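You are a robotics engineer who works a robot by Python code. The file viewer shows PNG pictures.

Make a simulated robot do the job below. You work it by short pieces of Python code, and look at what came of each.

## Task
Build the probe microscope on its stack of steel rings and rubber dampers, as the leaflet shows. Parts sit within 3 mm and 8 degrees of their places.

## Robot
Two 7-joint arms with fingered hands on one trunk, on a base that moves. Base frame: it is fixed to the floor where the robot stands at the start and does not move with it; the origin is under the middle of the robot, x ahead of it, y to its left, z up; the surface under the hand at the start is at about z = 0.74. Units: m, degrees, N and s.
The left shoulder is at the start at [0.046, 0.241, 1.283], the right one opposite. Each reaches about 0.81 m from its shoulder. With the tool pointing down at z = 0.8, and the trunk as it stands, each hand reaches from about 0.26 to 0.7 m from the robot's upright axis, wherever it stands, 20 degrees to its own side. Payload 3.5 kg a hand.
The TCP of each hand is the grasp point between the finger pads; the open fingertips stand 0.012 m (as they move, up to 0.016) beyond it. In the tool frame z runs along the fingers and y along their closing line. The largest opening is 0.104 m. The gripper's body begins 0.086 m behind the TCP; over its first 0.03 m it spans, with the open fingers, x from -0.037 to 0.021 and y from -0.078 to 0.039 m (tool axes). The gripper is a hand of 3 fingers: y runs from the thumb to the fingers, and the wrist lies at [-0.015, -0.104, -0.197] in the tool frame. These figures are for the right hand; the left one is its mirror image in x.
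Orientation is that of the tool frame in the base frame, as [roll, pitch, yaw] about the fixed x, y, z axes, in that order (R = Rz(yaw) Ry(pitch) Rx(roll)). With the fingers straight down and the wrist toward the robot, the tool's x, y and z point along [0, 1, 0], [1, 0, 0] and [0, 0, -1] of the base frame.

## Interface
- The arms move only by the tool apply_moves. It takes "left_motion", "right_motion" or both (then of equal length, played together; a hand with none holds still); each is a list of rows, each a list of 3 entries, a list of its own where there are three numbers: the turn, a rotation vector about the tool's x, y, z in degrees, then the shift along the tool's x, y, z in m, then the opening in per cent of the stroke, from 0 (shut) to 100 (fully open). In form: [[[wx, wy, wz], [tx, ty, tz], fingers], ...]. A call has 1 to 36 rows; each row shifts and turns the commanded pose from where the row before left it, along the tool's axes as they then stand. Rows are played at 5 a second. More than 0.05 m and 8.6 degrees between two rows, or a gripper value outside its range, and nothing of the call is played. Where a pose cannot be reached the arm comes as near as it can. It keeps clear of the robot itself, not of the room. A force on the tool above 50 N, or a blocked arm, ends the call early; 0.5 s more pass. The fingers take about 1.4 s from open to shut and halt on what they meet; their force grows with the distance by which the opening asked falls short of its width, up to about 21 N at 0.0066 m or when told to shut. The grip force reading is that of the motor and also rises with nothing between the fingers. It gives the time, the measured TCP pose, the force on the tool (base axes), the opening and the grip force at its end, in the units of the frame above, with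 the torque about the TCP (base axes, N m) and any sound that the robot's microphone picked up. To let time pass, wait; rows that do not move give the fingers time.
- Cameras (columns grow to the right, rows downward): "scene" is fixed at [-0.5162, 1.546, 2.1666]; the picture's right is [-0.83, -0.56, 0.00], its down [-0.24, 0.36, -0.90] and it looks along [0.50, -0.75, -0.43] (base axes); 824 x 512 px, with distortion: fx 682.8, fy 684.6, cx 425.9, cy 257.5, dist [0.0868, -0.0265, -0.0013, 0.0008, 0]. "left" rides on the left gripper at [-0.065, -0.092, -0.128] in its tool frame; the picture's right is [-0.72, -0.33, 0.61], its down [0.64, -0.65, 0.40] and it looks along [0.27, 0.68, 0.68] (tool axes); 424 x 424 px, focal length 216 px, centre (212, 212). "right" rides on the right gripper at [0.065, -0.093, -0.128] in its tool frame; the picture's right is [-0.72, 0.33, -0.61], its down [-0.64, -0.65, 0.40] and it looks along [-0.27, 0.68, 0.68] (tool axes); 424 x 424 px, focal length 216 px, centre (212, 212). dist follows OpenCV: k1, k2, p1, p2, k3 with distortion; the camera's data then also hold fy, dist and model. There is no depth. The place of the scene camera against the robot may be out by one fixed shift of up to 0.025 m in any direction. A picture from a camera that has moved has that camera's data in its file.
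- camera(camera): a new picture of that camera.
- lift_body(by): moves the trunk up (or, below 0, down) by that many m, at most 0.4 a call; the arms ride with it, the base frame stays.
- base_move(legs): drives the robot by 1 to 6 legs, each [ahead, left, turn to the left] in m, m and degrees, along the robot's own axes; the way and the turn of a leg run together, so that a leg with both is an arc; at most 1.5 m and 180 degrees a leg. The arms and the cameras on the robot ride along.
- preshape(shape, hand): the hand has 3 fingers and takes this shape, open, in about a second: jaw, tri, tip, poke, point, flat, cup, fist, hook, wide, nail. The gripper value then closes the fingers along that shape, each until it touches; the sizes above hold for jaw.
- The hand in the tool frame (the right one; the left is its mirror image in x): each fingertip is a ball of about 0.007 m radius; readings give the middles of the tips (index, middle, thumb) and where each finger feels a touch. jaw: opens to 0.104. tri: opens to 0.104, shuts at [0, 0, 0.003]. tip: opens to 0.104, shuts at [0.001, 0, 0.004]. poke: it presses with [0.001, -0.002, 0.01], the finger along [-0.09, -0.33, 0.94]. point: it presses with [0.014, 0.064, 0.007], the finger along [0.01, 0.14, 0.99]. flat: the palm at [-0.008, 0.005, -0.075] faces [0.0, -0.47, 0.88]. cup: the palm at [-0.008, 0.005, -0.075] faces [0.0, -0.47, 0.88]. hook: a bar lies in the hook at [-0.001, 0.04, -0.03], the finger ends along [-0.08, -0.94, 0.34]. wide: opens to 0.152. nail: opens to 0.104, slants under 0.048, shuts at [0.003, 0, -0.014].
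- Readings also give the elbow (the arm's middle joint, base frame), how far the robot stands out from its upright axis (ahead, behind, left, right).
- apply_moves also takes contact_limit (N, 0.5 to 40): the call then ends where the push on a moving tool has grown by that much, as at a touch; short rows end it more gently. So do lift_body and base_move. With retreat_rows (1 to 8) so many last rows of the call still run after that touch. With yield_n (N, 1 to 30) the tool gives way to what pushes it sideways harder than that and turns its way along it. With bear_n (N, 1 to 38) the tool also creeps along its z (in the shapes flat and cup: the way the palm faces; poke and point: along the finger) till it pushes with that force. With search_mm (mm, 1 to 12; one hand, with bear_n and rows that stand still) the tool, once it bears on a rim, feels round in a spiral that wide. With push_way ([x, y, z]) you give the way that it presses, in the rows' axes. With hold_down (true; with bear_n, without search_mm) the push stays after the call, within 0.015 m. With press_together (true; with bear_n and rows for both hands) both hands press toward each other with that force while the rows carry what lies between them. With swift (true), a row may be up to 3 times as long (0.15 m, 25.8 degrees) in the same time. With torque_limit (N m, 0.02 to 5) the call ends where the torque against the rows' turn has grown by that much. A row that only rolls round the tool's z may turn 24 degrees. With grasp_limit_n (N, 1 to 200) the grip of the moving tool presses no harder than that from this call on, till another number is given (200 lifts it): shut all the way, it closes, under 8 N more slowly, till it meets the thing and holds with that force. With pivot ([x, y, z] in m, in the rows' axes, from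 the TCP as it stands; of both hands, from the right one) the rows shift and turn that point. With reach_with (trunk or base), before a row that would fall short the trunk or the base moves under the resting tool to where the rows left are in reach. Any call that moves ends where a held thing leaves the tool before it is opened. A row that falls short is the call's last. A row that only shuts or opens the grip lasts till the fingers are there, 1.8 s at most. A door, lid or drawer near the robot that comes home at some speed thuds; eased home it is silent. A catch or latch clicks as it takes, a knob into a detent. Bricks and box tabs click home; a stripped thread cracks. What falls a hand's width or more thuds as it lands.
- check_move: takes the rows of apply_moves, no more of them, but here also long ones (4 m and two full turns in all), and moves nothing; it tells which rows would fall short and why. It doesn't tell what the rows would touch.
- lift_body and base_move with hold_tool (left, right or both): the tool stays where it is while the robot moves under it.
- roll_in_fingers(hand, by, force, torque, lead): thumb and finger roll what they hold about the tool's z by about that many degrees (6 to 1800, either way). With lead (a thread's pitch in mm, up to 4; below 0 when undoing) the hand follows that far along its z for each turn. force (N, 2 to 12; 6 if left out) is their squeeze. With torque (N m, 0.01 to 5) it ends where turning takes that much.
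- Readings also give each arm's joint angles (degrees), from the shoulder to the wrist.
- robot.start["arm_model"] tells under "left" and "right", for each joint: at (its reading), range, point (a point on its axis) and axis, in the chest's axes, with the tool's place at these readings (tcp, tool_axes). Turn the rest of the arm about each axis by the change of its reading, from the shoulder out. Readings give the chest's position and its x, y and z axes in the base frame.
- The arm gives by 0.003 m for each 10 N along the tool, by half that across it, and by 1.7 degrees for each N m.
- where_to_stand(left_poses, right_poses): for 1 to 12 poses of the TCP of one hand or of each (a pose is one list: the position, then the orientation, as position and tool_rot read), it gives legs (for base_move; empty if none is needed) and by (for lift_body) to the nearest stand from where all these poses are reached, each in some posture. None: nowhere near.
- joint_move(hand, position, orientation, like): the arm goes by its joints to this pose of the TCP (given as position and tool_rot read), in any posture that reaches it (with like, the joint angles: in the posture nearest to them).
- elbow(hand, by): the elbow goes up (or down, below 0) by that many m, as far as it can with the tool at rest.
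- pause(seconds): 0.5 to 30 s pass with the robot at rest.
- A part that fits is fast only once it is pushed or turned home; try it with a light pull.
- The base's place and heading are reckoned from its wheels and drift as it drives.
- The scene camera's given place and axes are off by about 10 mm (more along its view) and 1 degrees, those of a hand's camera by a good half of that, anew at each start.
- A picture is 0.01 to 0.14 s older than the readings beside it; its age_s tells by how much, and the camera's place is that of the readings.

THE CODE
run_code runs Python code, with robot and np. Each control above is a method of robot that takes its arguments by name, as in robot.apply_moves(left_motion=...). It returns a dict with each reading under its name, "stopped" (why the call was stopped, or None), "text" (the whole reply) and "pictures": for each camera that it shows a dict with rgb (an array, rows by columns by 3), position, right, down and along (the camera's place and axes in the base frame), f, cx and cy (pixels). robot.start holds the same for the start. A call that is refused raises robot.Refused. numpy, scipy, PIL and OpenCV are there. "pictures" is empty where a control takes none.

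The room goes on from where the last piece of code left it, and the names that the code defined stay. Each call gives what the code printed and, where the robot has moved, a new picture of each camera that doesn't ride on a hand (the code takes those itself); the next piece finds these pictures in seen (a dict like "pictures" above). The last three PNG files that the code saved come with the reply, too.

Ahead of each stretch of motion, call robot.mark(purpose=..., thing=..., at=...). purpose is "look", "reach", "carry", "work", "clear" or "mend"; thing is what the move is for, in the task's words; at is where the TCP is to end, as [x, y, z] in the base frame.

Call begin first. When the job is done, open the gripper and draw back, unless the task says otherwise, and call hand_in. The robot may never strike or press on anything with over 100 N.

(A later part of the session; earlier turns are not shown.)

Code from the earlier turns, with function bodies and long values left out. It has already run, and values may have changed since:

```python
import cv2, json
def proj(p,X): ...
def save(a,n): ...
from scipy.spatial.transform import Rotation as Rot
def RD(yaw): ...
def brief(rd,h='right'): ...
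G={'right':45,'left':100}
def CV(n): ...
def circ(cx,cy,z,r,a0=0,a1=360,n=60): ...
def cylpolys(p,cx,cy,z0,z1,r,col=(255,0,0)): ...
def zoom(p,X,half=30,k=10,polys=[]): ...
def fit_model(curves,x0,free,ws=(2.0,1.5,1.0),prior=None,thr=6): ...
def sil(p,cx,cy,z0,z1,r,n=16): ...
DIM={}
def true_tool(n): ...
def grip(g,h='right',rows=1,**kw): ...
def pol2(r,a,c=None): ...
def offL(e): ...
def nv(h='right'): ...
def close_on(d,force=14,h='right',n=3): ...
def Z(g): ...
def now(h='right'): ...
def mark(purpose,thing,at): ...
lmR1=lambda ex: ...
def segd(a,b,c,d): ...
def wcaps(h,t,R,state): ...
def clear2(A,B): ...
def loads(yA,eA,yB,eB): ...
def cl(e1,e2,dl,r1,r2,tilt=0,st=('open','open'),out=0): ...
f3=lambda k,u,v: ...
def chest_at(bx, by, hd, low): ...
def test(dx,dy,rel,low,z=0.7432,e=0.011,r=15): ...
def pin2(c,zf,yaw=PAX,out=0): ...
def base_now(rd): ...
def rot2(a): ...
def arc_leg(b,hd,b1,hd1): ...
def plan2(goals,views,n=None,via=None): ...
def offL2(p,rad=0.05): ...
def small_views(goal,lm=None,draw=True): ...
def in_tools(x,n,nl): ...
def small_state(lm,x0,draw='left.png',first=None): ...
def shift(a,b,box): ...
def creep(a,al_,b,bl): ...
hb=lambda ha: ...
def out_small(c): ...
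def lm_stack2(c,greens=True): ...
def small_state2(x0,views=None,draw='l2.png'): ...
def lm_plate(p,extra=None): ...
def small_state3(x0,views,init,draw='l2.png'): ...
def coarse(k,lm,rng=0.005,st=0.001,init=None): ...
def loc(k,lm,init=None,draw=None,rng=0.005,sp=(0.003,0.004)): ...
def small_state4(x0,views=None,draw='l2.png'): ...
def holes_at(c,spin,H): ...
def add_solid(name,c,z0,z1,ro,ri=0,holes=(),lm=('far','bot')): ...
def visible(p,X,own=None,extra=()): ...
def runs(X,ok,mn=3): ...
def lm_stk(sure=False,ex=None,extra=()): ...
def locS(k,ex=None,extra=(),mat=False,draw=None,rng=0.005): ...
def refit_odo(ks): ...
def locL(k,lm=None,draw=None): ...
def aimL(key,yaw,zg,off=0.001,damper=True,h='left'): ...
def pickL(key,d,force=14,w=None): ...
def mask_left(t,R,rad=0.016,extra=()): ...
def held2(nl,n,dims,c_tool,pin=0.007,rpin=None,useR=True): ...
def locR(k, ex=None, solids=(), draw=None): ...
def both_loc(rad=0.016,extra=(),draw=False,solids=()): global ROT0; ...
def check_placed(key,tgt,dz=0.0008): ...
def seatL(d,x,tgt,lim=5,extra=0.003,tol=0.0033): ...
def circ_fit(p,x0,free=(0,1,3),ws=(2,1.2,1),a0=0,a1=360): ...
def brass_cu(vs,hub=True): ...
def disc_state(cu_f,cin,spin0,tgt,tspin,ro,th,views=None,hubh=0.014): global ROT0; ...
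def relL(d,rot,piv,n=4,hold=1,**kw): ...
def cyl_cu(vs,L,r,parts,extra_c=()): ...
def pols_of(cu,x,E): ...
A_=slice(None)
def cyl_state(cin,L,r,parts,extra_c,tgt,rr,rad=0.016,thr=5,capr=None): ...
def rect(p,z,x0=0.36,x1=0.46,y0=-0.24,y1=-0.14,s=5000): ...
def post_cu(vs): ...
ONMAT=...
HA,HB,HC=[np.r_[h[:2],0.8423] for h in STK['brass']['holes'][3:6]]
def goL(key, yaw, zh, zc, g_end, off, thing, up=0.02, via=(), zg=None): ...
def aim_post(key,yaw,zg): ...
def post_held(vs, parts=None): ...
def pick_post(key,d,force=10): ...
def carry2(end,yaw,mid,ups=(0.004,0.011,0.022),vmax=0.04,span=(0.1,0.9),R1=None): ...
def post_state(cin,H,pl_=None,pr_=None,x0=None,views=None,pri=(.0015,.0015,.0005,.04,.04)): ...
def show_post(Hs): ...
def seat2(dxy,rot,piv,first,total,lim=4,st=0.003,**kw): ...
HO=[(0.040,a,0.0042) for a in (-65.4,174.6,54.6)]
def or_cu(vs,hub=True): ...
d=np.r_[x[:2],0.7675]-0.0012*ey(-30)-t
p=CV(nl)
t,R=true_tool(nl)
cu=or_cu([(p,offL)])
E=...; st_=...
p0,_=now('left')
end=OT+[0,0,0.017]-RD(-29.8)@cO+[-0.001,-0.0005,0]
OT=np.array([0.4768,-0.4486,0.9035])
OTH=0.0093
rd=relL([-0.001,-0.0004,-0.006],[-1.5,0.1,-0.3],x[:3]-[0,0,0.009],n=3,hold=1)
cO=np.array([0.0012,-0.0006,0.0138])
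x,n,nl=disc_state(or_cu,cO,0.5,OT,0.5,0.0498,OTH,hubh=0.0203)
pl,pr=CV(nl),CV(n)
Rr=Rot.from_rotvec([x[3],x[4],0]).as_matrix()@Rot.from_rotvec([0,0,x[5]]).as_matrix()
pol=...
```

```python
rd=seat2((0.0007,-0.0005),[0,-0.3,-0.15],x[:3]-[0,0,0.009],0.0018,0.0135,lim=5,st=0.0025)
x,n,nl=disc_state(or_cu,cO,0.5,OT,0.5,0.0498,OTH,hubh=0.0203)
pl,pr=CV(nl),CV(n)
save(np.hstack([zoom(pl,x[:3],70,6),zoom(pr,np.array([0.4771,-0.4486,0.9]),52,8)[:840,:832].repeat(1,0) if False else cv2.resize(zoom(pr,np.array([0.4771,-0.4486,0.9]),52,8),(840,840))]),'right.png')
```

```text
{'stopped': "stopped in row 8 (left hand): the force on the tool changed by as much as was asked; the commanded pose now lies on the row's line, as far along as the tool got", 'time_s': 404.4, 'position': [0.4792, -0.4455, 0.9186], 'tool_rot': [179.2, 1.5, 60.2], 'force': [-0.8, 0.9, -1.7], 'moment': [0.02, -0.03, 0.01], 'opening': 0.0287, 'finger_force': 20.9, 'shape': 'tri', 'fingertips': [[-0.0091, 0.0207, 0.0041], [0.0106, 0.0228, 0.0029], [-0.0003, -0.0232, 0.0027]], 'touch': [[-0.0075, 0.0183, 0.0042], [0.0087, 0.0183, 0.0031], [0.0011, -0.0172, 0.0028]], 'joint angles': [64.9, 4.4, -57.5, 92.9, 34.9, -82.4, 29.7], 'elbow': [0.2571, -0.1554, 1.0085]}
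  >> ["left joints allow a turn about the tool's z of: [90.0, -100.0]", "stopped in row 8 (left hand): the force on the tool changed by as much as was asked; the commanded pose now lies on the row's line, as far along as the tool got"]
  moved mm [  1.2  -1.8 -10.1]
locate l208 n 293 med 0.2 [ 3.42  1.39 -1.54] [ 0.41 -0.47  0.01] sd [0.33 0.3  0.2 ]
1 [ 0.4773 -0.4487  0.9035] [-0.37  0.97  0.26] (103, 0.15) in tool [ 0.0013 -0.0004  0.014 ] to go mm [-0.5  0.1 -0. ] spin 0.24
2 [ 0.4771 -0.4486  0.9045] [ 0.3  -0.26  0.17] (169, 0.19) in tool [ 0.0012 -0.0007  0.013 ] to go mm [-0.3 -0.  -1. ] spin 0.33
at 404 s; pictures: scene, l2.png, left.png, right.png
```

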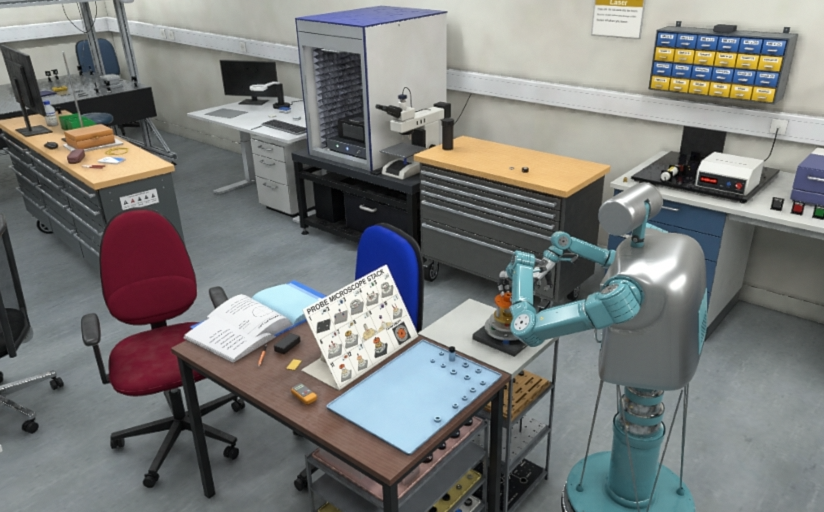

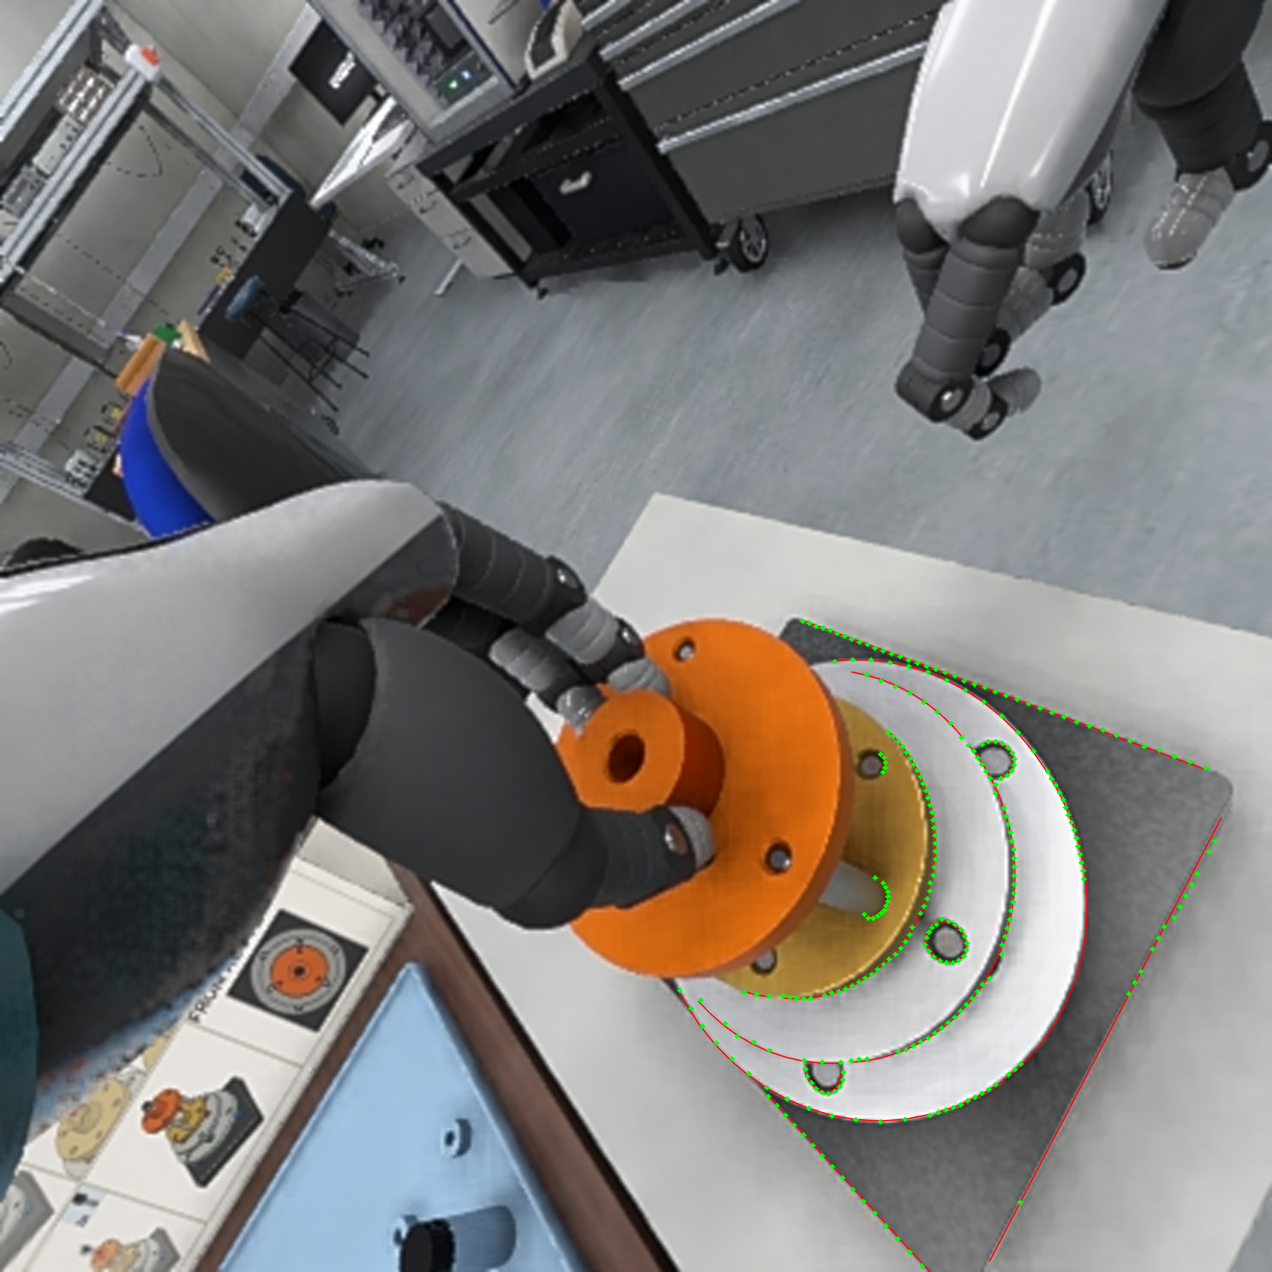

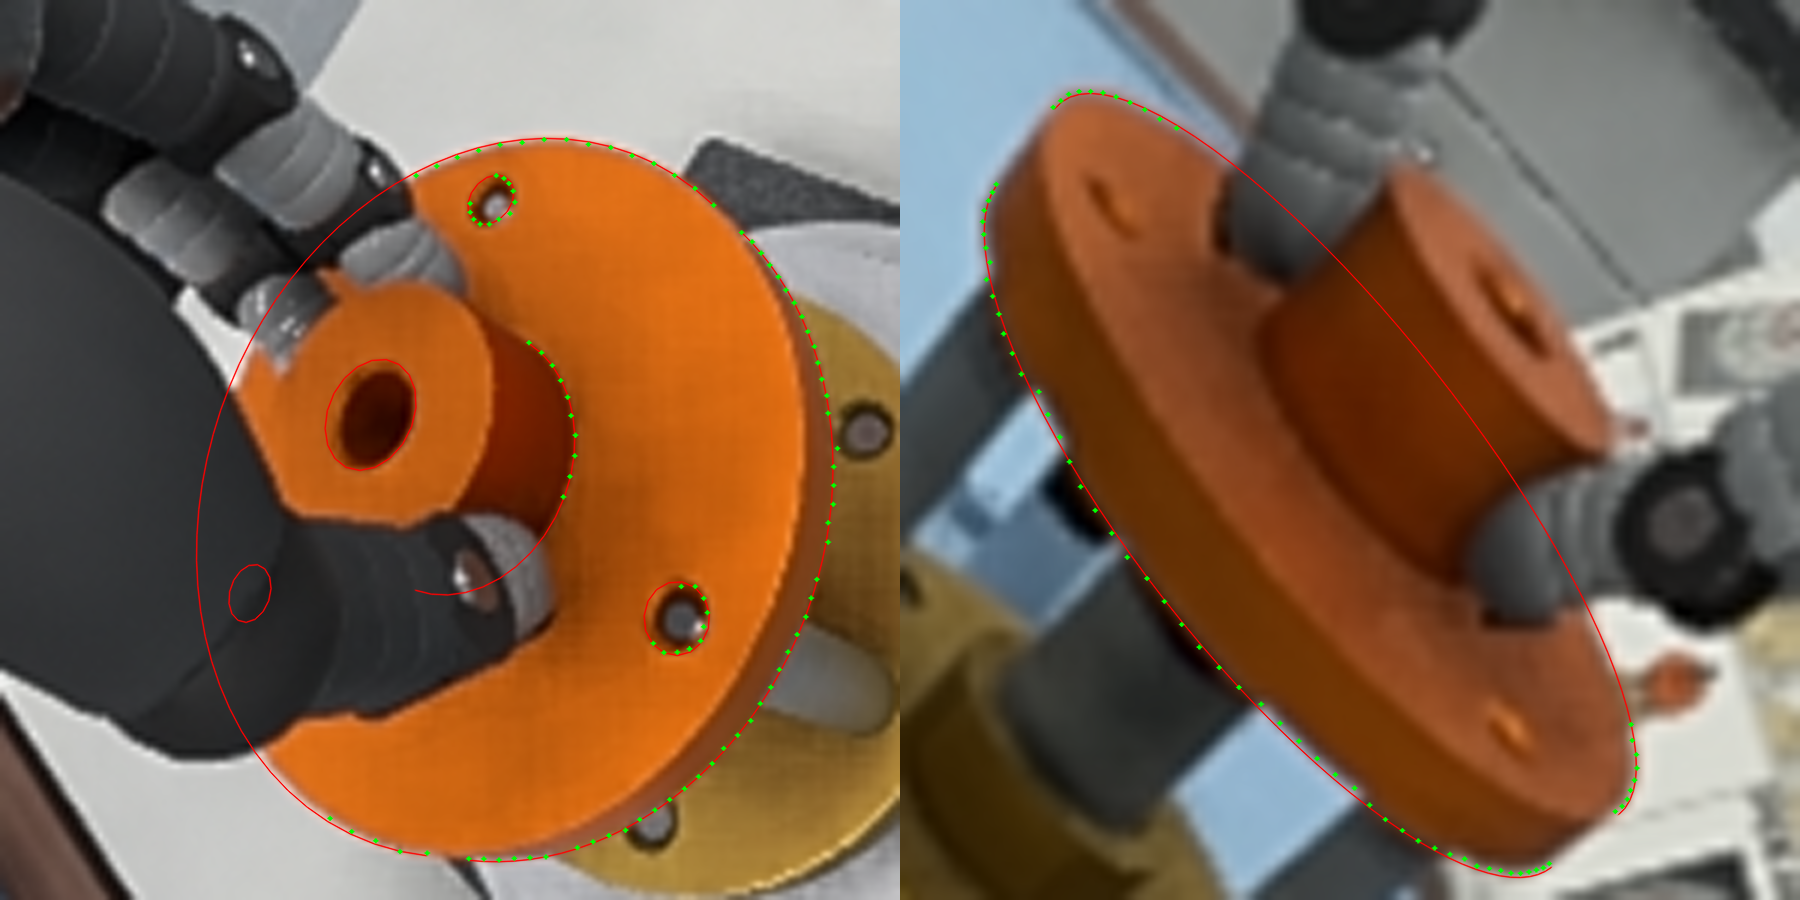

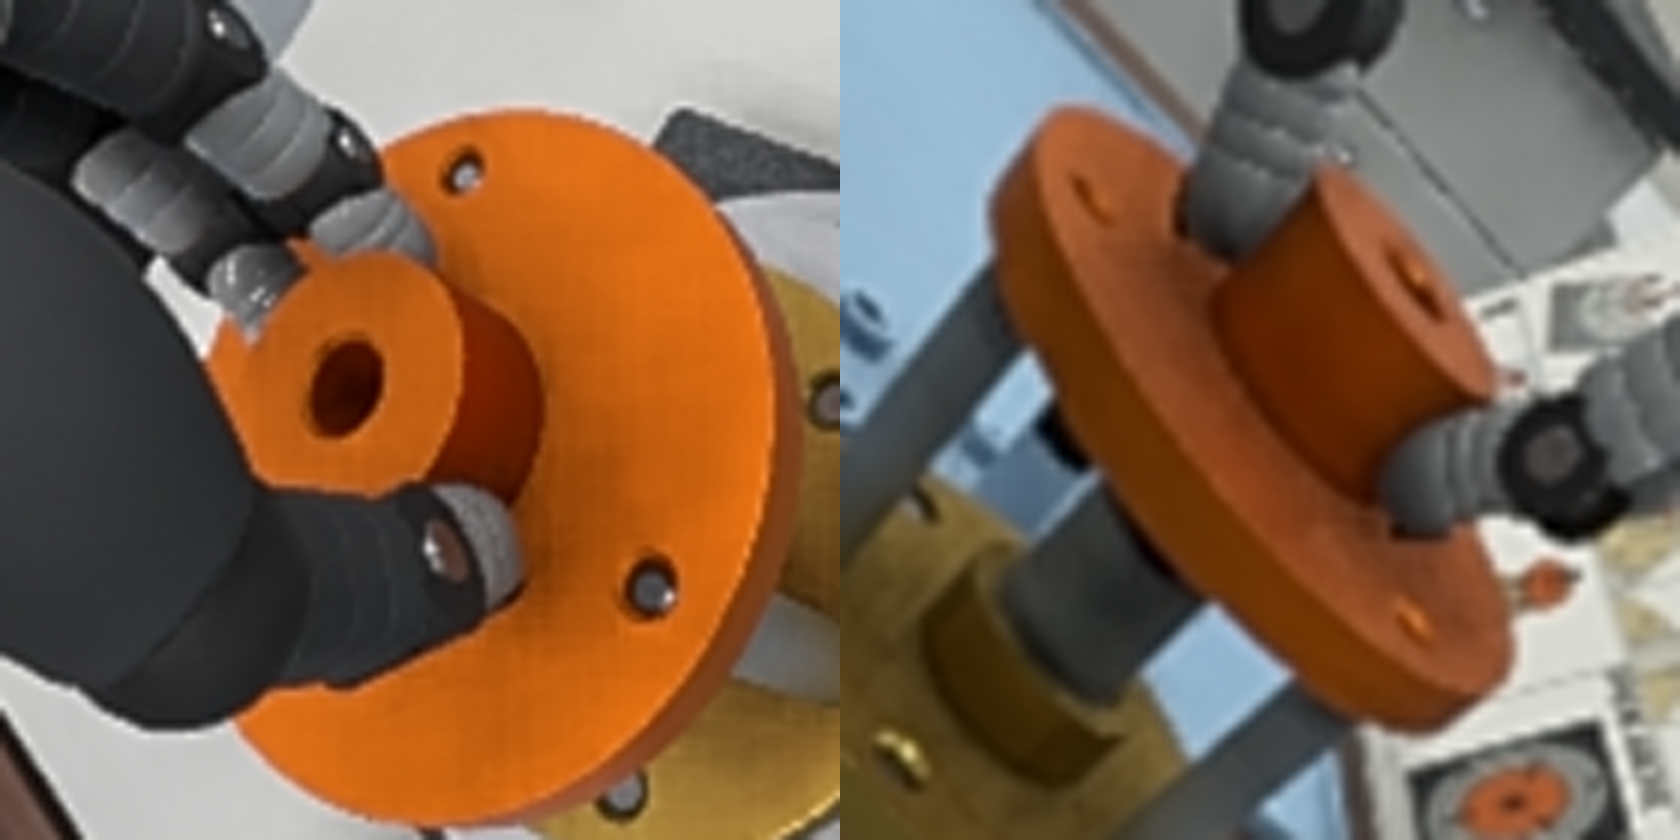

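```python
mark('clear','orange head',[0.4771,-0.4486,0.945])
rd=robot.apply_moves(left_motion=[Z(50)]);G['left']=50;brief(rd,'left')
x,n,nl=disc_state(or_cu,cO,0.3,OT,0.5,0.0498,OTH,hubh=0.0203)
xO=x.copy()
if abs(x[2]-0.9038)<0.002 and np.abs(np.degrees(x[3:5])).max()<1.5:
    add_solid('orange',x[:2],x[2]-OTH,x[2],0.0498,0,holes_at(x[:2],np.degrees(x[5]),[(a,b,0.004) for a,b,c in HO]))
    add_solid('orhub',x[:2],x[2],x[2]+0.02,0.0188,0,(),lm=('bot',))
    rd=goL('knob',-25,0.818,0.868,36,np.array([-0.0025,-0.003,0]),'probe',up=0.023,zg=0.795,via=[np.array([0.515,-0.345,0.94])])
    d,im=aimL('knob',-25,0.795,off=0.001,damper=False);save(im,'l2.png')
    n=nv();locR(n);pr=CV(n);nO=n
    save(zoom(pr,np.array([0.4771,-0.4486,0.89]),65,9,cylpolys(pr,x[0],x[1],x[2]-OTH,x[2],0.0498,(255,255,0))+cylpolys(pr,x[0],x[1],x[2],x[2]+0.02,0.0188,(255,255,0))+[(proj(pr,circ(x[0],x[1],x[2]+0.02,0.007)),(0,0,255))]),'right.png')
```

```text
{'stopped': None, 'time_s': 405.8, 'position': [0.4792, -0.4456, 0.9185], 'tool_rot': [179.1, 1.5, 60.1], 'force': [-1.1, 0.0, -0.7], 'mean force': [0.09, 0.15, -0.32], 'moment': [-0.05, 0.01, 0.02], 'opening': 0.0517, 'finger_force': 0.0, 'shape': 'tri', 'fingertips': [[-0.0087, 0.0327, 0.004], [0.0082, 0.0331, 0.0039], [0.0003, -0.0341, 0.0034]], 'joint angles': [64.9, 4.4, -57.5, 92.9, 34.9, -82.3, 29.7], 'elbow': [0.2571, -0.1554, 1.0085]}
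  >> ["left joints allow a turn about the tool's z of: [90.0, -100.0]"]
locate l210 n 288 med 0.2 [ 2.64  0.82 -1.3 ] [ 0.27 -0.3   0.02] sd [0.43 0.41 0.22]
1 [ 0.477  -0.4486  0.9036] [0.01 0.94 0.4 ] (109, 0.15) in tool [ 0.0016 -0.0006  0.0141] to go mm [-0.2  0.  -0.1] spin 0.1
2 [ 0.4768 -0.4486  0.9043] [0.16 0.01 0.48] (172, 0.21) in tool [ 0.0016 -0.0008  0.0133] to go mm [-0.  -0.  -0.8] spin 0.02
{'stopped': None, 'time_s': 409.0, 'position': [0.5685, -0.1941, 0.8211], 'tool_rot': [-179.6, -0.3, 65.6], 'force': [0.6, 0.3, -0.4], 'moment': [0.01, -0.02, 0.01], 'opening': 0.0357, 'finger_force': 0.1, 'shape': 'tri', 'fingertips': [[-0.0084, 0.0258, 0.0045], [0.0096, 0.0266, 0.0034], [-0.0001, -0.0255, 0.0032]], 'joint angles': [59.4, 24.0, -45.7, 70.8, 49.1, -61.4, -2.9], 'elbow': [0.2128, -0.0562, 0.9986]}
  >> ["left joints allow a turn about the tool's z of: [40.0, -110.0]"]
  err mm [-0.2  3.8  2.1]
locate l211 n 121 med 0.22 [ 6.36 -0.38 -2.36] [ 0.01 -0.85  0.89] sd [0.52 0.39 0.28]
l211 knob [ 0.5707 -0.2017] (92, 0.29) shift from map [-0.   0.4] to go mm [  0.9  -2.8 -26.5] rot [-0.38  0.58 -0.7 ] true-rep [1.8 2.4 1.3]
at 409 s; pictures: scene, left.png, l2.png, right.png
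```

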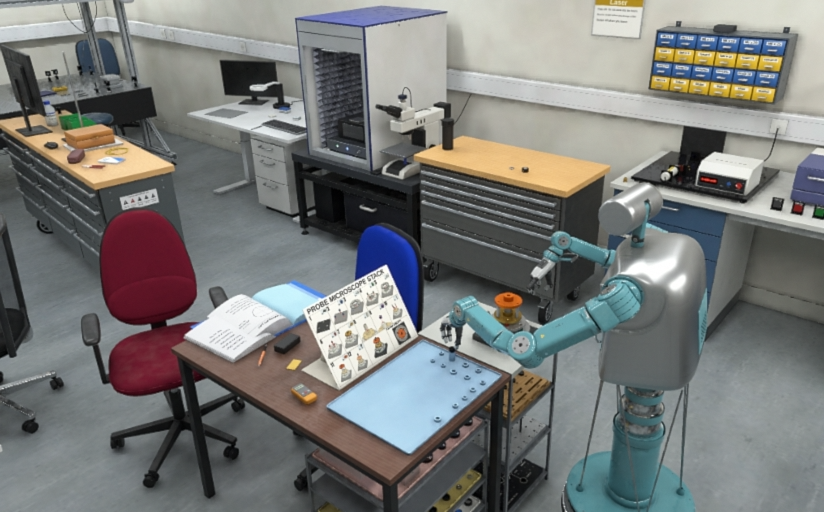

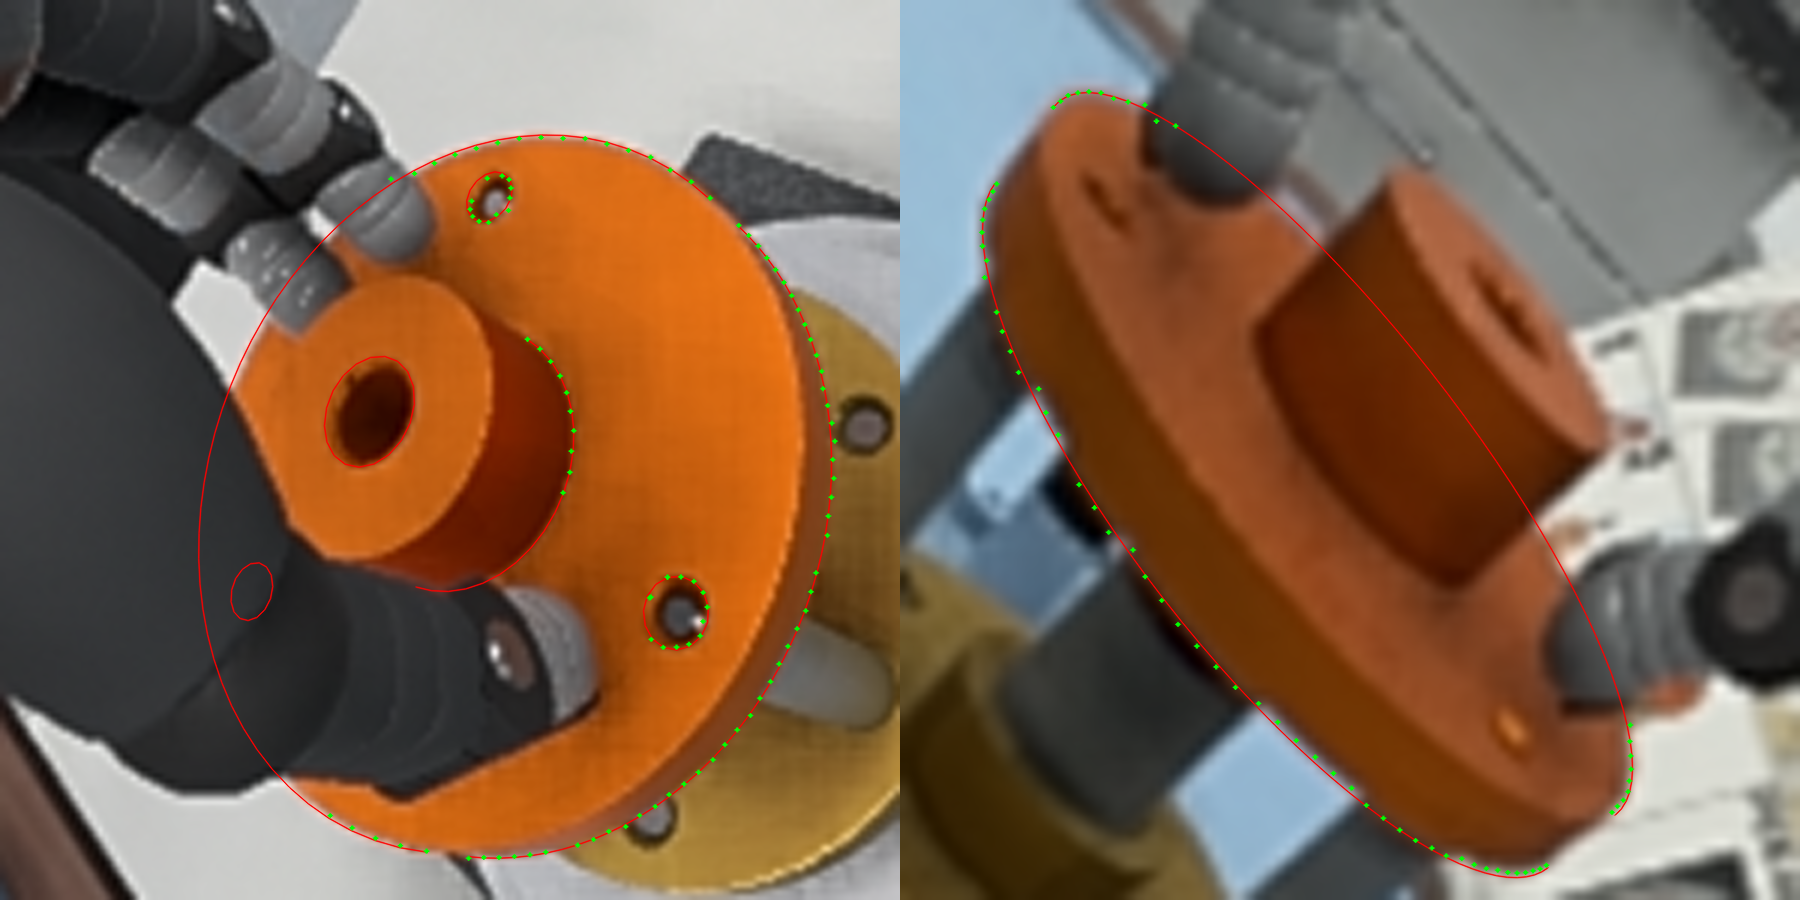

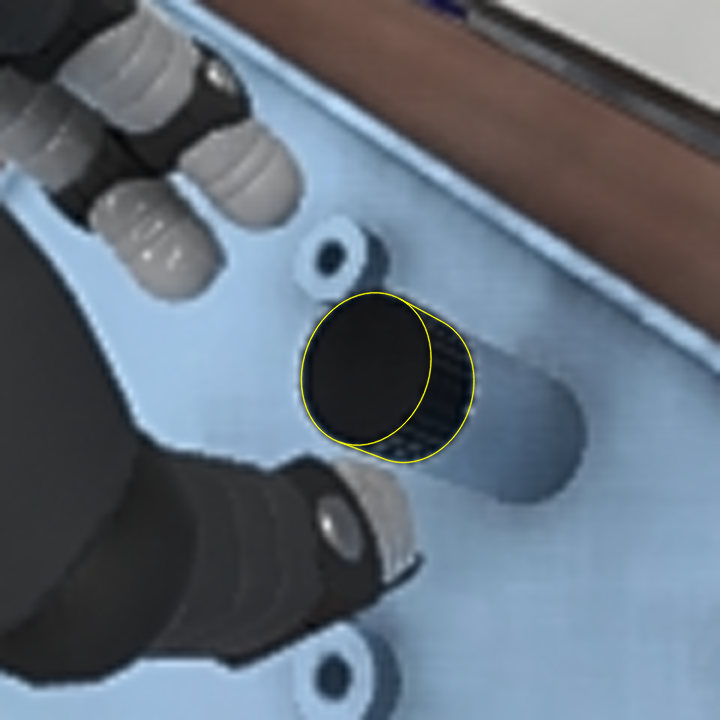

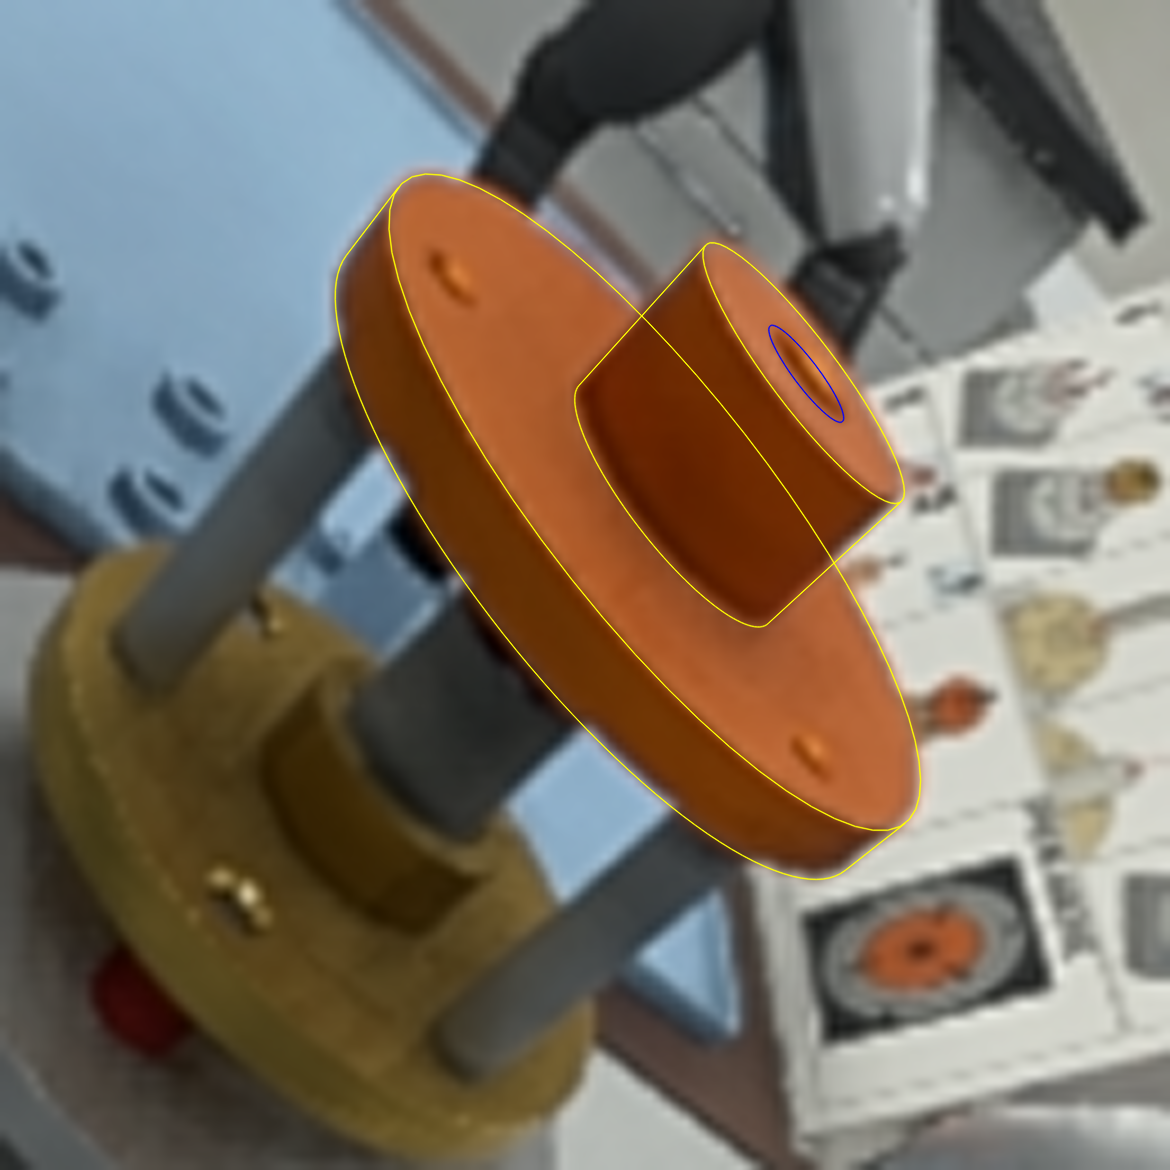

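```python
ok,cK=pickL('knob',np.array([0.0009,-0.0026,-0.026]),force=14)
if not ok: rd=grip(0,'left')
nl=nv('left');locL(nl);p=CV(nl);t,R=true_tool(nl);print('t',t)
KP={'l':[('far',slice(0,12)),('s1',A_),('bot',slice(10,24))],'r':[('s1',slice(0,4)),('s2',slice(8,12)),('bot',A_)]}
for rk in (0.0114,0.012):
    cu=cyl_cu([(p,None)],0.0126,rk,KP,[])
    x,st_,E=fit_model(cu,np.r_[t+R@np.array([0.0005,-0.0005,cK[2]]),0,0],range(5),ws=(3,2,1.2,1),thr=4,prior=np.array([.001,.001,.0005,.02,.02]))
    print(rk,np.round(x,4),st_,'in tool',np.round(R.T@(x[:3]-t),4))
save(zoom(p,x[:3]+[0,0,0.002],36,12,pols_of(cu,x,E)['l']),'left.png')
```

```text
{'stopped': None, 'time_s': 411.4, 'position': [0.5693, -0.1995, 0.7948], 'tool_rot': [-179.6, -0.3, 65.7], 'force': [0.2, 0.4, 0.6], 'mean force': [0.09, -0.16, 0.22], 'moment': [-0.01, -0.04, 0.0], 'opening': 0.0164, 'finger_force': 13.3, 'shape': 'tri', 'fingertips': [[-0.0094, 0.0135, 0.0044], [0.0097, 0.0161, 0.0044], [0.0001, -0.0155, 0.0029]], 'touch': [[-0.0058, 0.0099, 0.0043], [0.0071, 0.012, 0.004], [-0.0004, -0.0099, 0.0037]], 'joint angles': [57.8, 22.5, -46.2, 67.5, 48.1, -57.9, -4.3], 'elbow': [0.2139, -0.0669, 0.9926]}
  >> ["left joints allow a turn about the tool's z of: [40.0, -100.0]"]
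  moved mm [  0.8  -4.3 -25.9]
locate l213 n 64 med 0.13 [ 6.94 -0.77 -1.78] [ 0.01 -0.82  0.98] sd [0.81 0.32 0.3 ]
l213 bottom in tool [0.0006 0.001  0.0122]
locate l214 n 64 med 0.13 [ 6.97 -0.78 -1.76] [ 0.01 -0.82  0.98] sd [0.8  0.32 0.3 ]
t [ 0.56971523 -0.20218327  0.79499095]
0.0114 [ 0.5701 -0.2016  0.7843 -0.0021 -0.0017] (37, 0.07) in tool [0.0008 0.0001 0.0107]
0.012 [ 0.5711 -0.2009  0.7827 -0.0018  0.0092] (38, 0.1) in tool [0.0019 0.0008 0.0122]
at 411 s; pictures: scene, right.png, left.png
```

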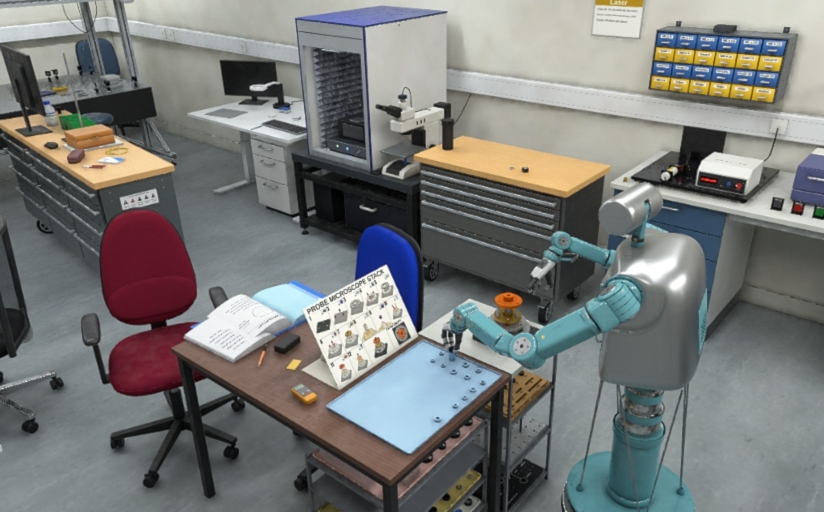

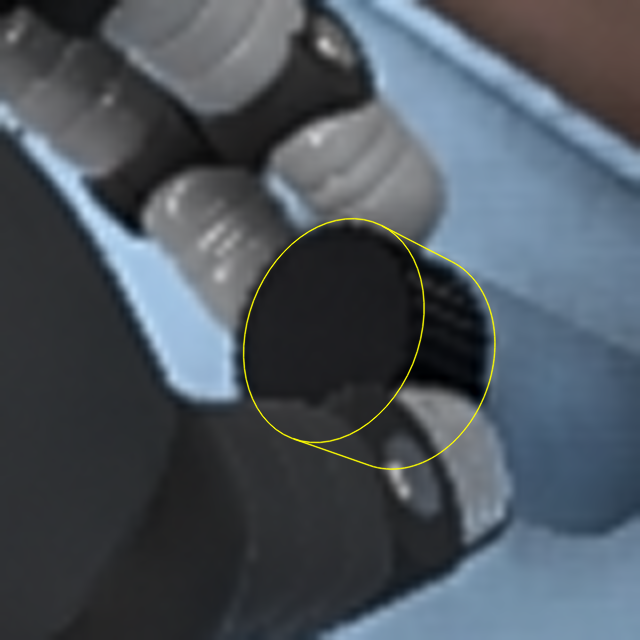

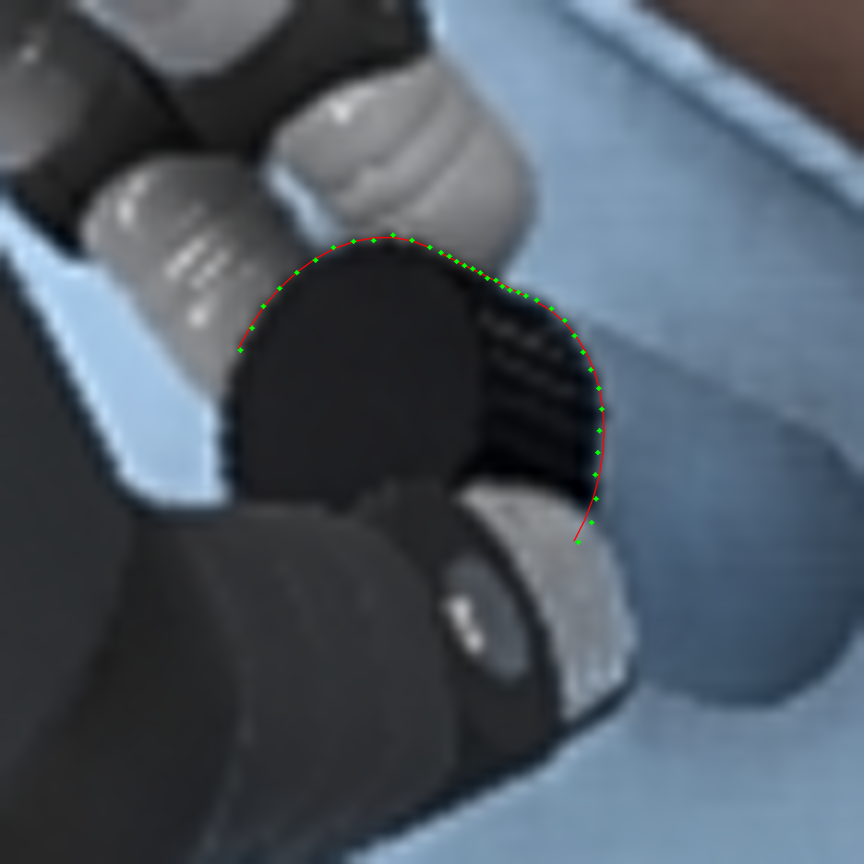

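```python
cK=np.array([0.001,0.0003,0.0116]);PH=np.array([xO[0],xO[1],0.9243])
mark('carry','probe',[PH[0],PH[1],0.936])
p0,_=now('left');end=PH+[0,0,0.047]-RD(-45)@cK+[-0.001,-0.0008,0]
rd=carry2(end,-45,[p0+[-0.006,-0.016,0.10],p0+[-0.035,-0.09,0.175],(0.497,-0.395,0.996)],ups=(0.003,0.009,0.018,0.03,0.046))
n,nl=both_loc(0.018,extra=[([0,0,0],[0,0,0.05],0.009)],draw=True);pl,pr=CV(nl),CV(n);t,R=true_tool(nl)
kb=t+R@cK;print('knob bottom',kb)
save(np.hstack([zoom(pl,kb-[0,0,0.02],45,10,[(proj(pl,circ(*PH,0.007)),(255,255,0))]),zoom(pr,kb-[0,0,0.02],45,10,[(proj(pr,circ(*PH,0.007)),(255,255,0))]+[(proj(pr,kb-[0,0,z]),(255,0,0)) for z in (0,0.01,0.02,0.03,0.04)])]),'left.png')
```

```text
{'stopped': None, 'time_s': 415.2, 'position': [0.4777, -0.4441, 0.9836], 'tool_rot': [179.9, -0.4, 45.5], 'force': [0.0, -0.8, 0.0], 'moment': [0.01, -0.01, 0.01], 'opening': 0.015, 'finger_force': 13.4, 'shape': 'tri', 'fingertips': [[-0.0097, 0.0134, 0.0043], [0.0097, 0.0161, 0.0044], [0.0005, -0.0149, 0.0031]], 'touch': [[-0.0065, 0.0092, 0.004], [0.0068, 0.0118, 0.0042], [-0.0008, -0.0104, 0.0033]], 'joint angles': [74.1, 4.7, -54.6, 90.8, 50.0, -84.7, 15.6], 'elbow': [0.2763, -0.1551, 1.054]}
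  >> ["left joints allow a turn about the tool's z of: [80.0, -110.0]"]
  err mm [-2.2 -0.3  0.3]
locate l216 n 490 med 0.24 [ 5.21  1.05 -0.39] [ 0.19 -0.54 -0.01] sd [0.22 0.21 0.18]
left true-rep [ 3.2  2.4 -0.5]
knob bottom [ 0.47686835 -0.44722782  0.97102934]
at 415 s; pictures: scene, l2.png, left.png
```

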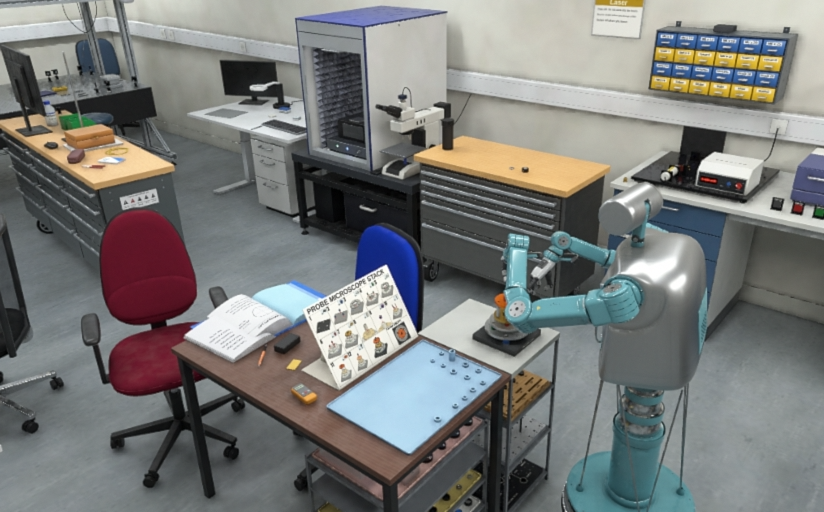

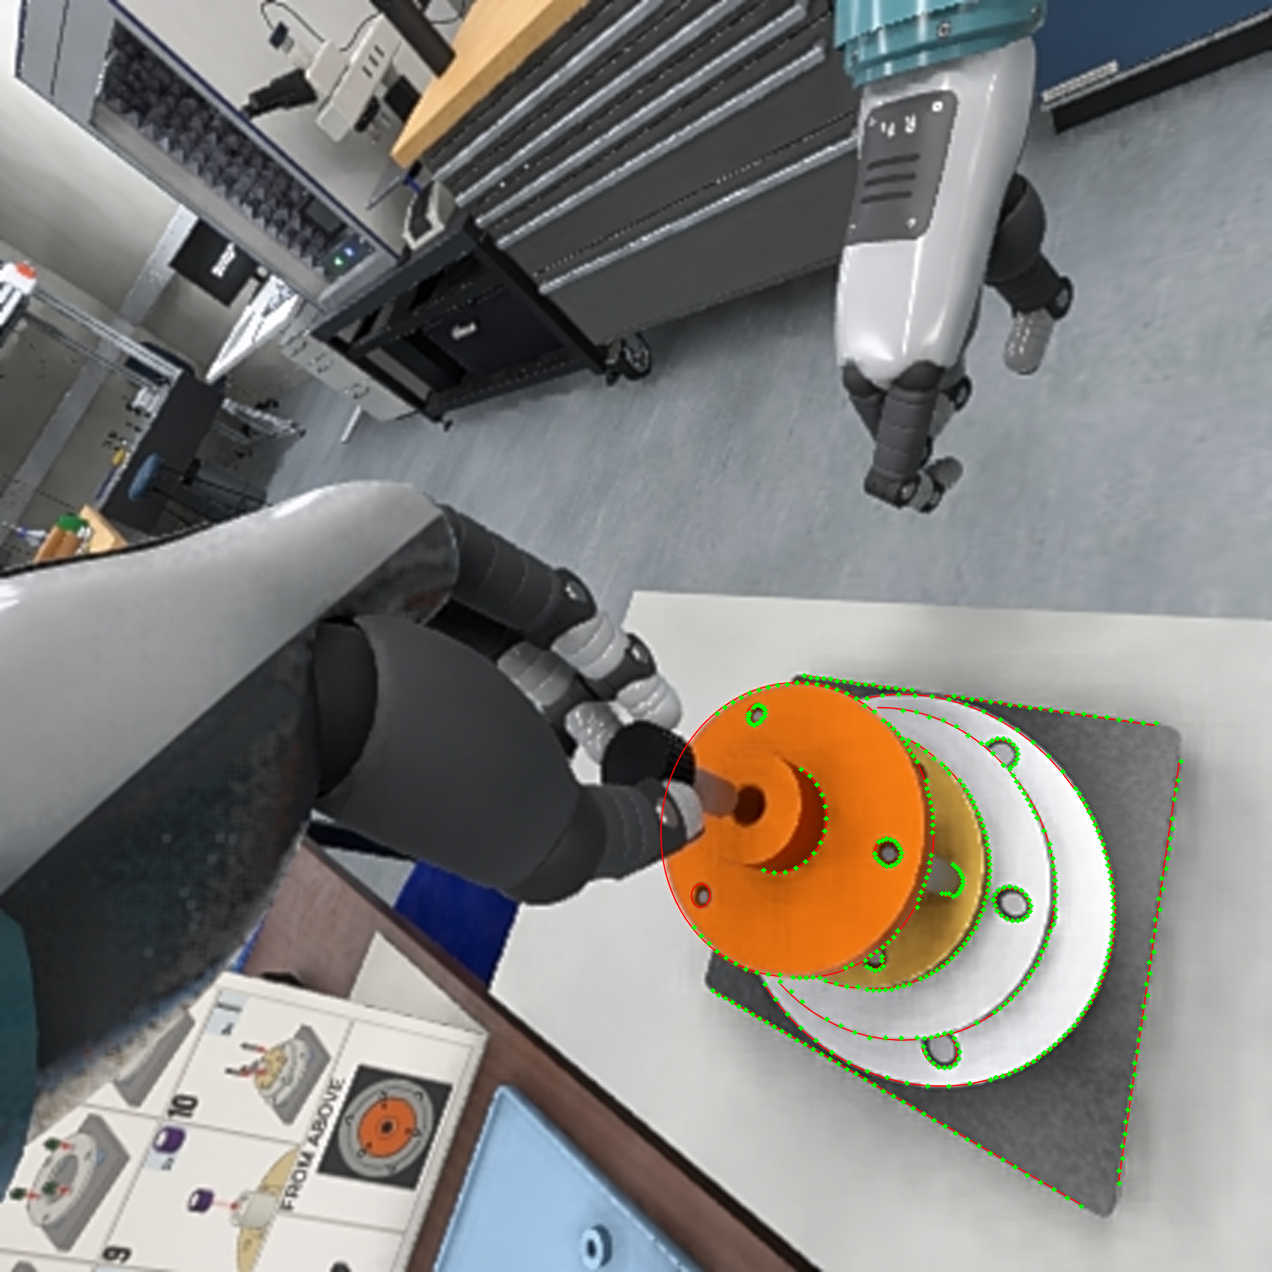

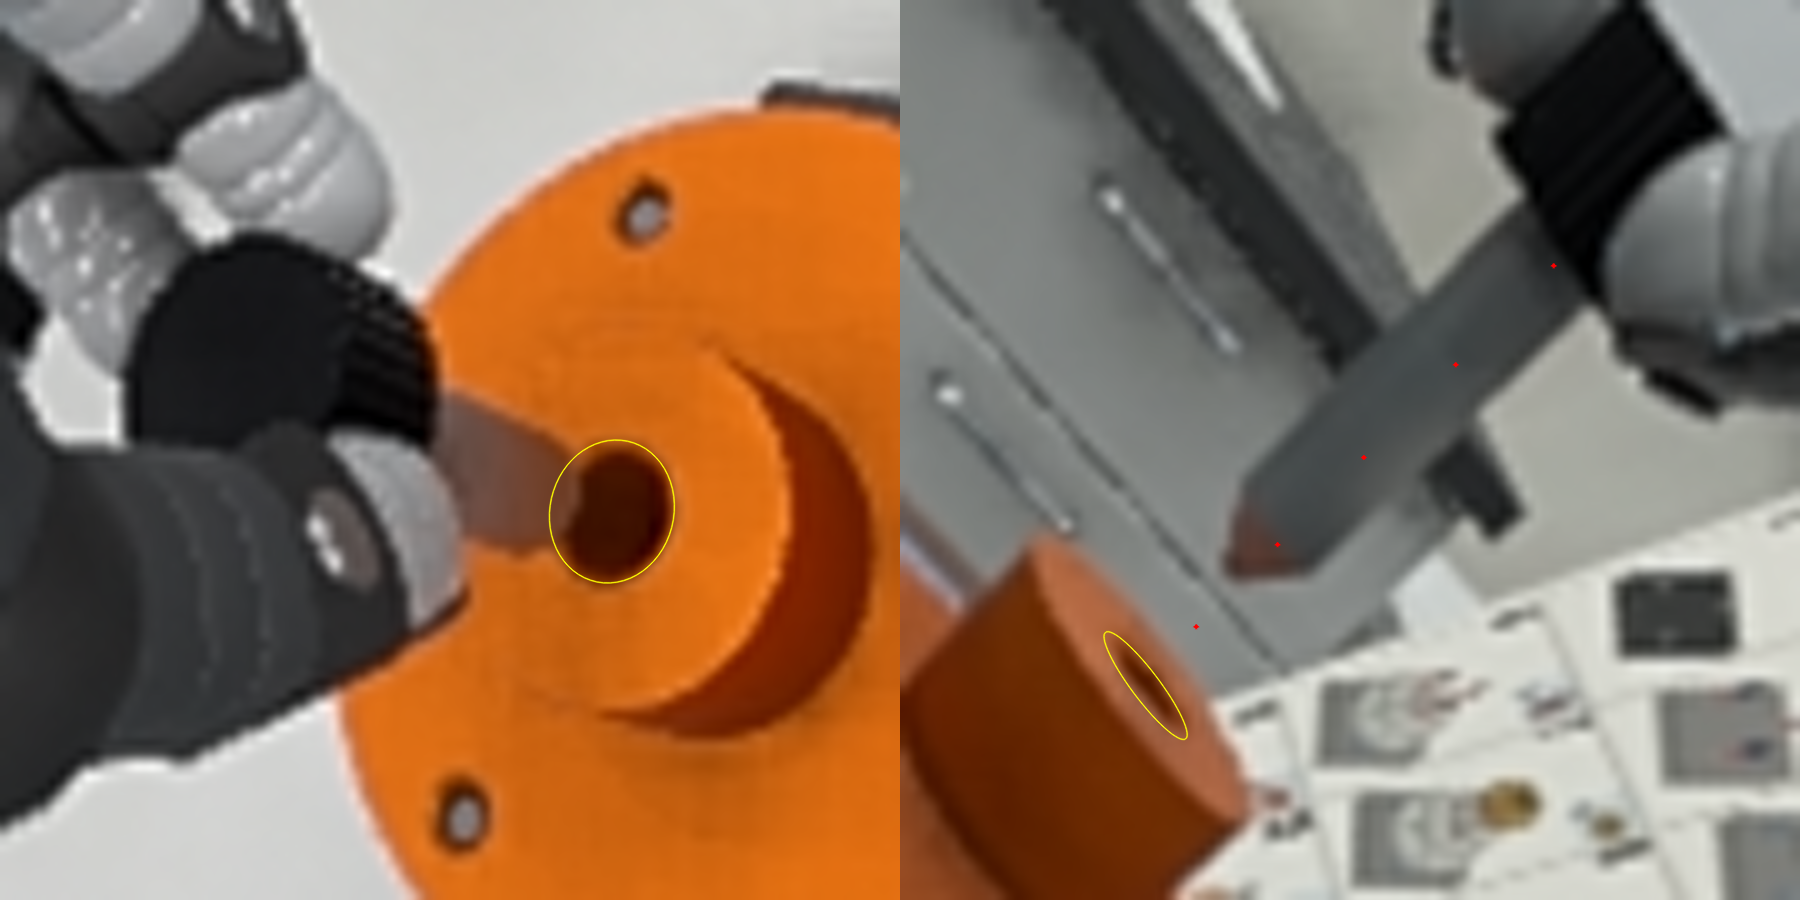

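```python
def probe_cu(vs,PS=0.029,rs=0.0056,lo=0):
    def cu(x):
        Rr=Rot.from_rotvec([x[3],x[4],0]).as_matrix();c=x[:3];out=[]
        for p,mf in vs:
            q={'position':Rr.T@(p['position']-c)};K=sil(q,0,0,0,0.0126,0.0117,24);S_=sil(q,0,0,-PS,0,rs,24)
            if p['cam']=='left': cs=[K['far'][:12],K['s1'],K['bot'][12:]]+([S_['s1'][:5],S_['bot'][:4],S_['bot'][18:]] if lo==0 else [])
            else: cs=[K['s2'][6:],K['bot'][2:10]]+([S_['s1'][lo:],S_['s2'][:12-lo]] if lo<10 else [])
            out+=[(p,p['rgb'],X@Rr.T+c,0,mf) for X in cs]
        return out
    return cu
def probe_state(views=None,lo=0):
    n,nl=views or both_loc(0.018,extra=[([0,0,0],[0,0,0.05],0.009)],draw=True);pl,pr=CV(nl),CV(n);t,R=true_tool(nl)
    cu=probe_cu([(pl,None),(pr,None)],lo=lo)
    x,st_,E=fit_model(cu,np.r_[t+R@cK,0,0],range(5),ws=(3,2,1.2,1),thr=4,prior=np.array([.001,.001,.001,.04,.04]))
    tip=x[:3]-0.035*Rot.from_rotvec([x[3],x[4],0]).apply([0,0,1])
    print(np.round(x[:3],4),st_,'in tool',np.round(R.T@(x[:3]-t),4),'tilt',np.round(np.degrees(x[3:]),1),'tip to go',np.round((PH-tip)*1000,1),'knob to go',np.round((PH-x[:3])*1000,1))
    pol=pols_of(cu,x,E)
    save(np.hstack([zoom(pl,x[:3]-[0,0,0.012],45,10,pol['l']+[(proj(pl,circ(*PH,0.007)),(255,255,0))]),zoom(pr,x[:3]-[0,0,0.012],45,10,pol['r']+[(proj(pr,circ(*PH,0.007)),(255,255,0)),(proj(pr,tip),(0,0,255))])]),'left.png')
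    return x,tip,n,nl
x,tip,n,nl=probe_state((n,nl))
print(circ_fit(CV(nl),[PH[0],PH[1],0.9243,0.0062],a0=90,a1=270))
```

```text
[ 0.4764 -0.4467  0.9719] (89, 0.11) in tool [ 0.0011 -0.0004  0.0108] tilt [-0.2  2.6] tip to go [  2.   -1.7 -12.6] knob to go [  0.4  -1.9 -47.6]
(array([ 0.47688009, -0.44827708,  0.9243    ,  0.00677126]), (36, 0.11))
at 415 s; pictures: left.png
```

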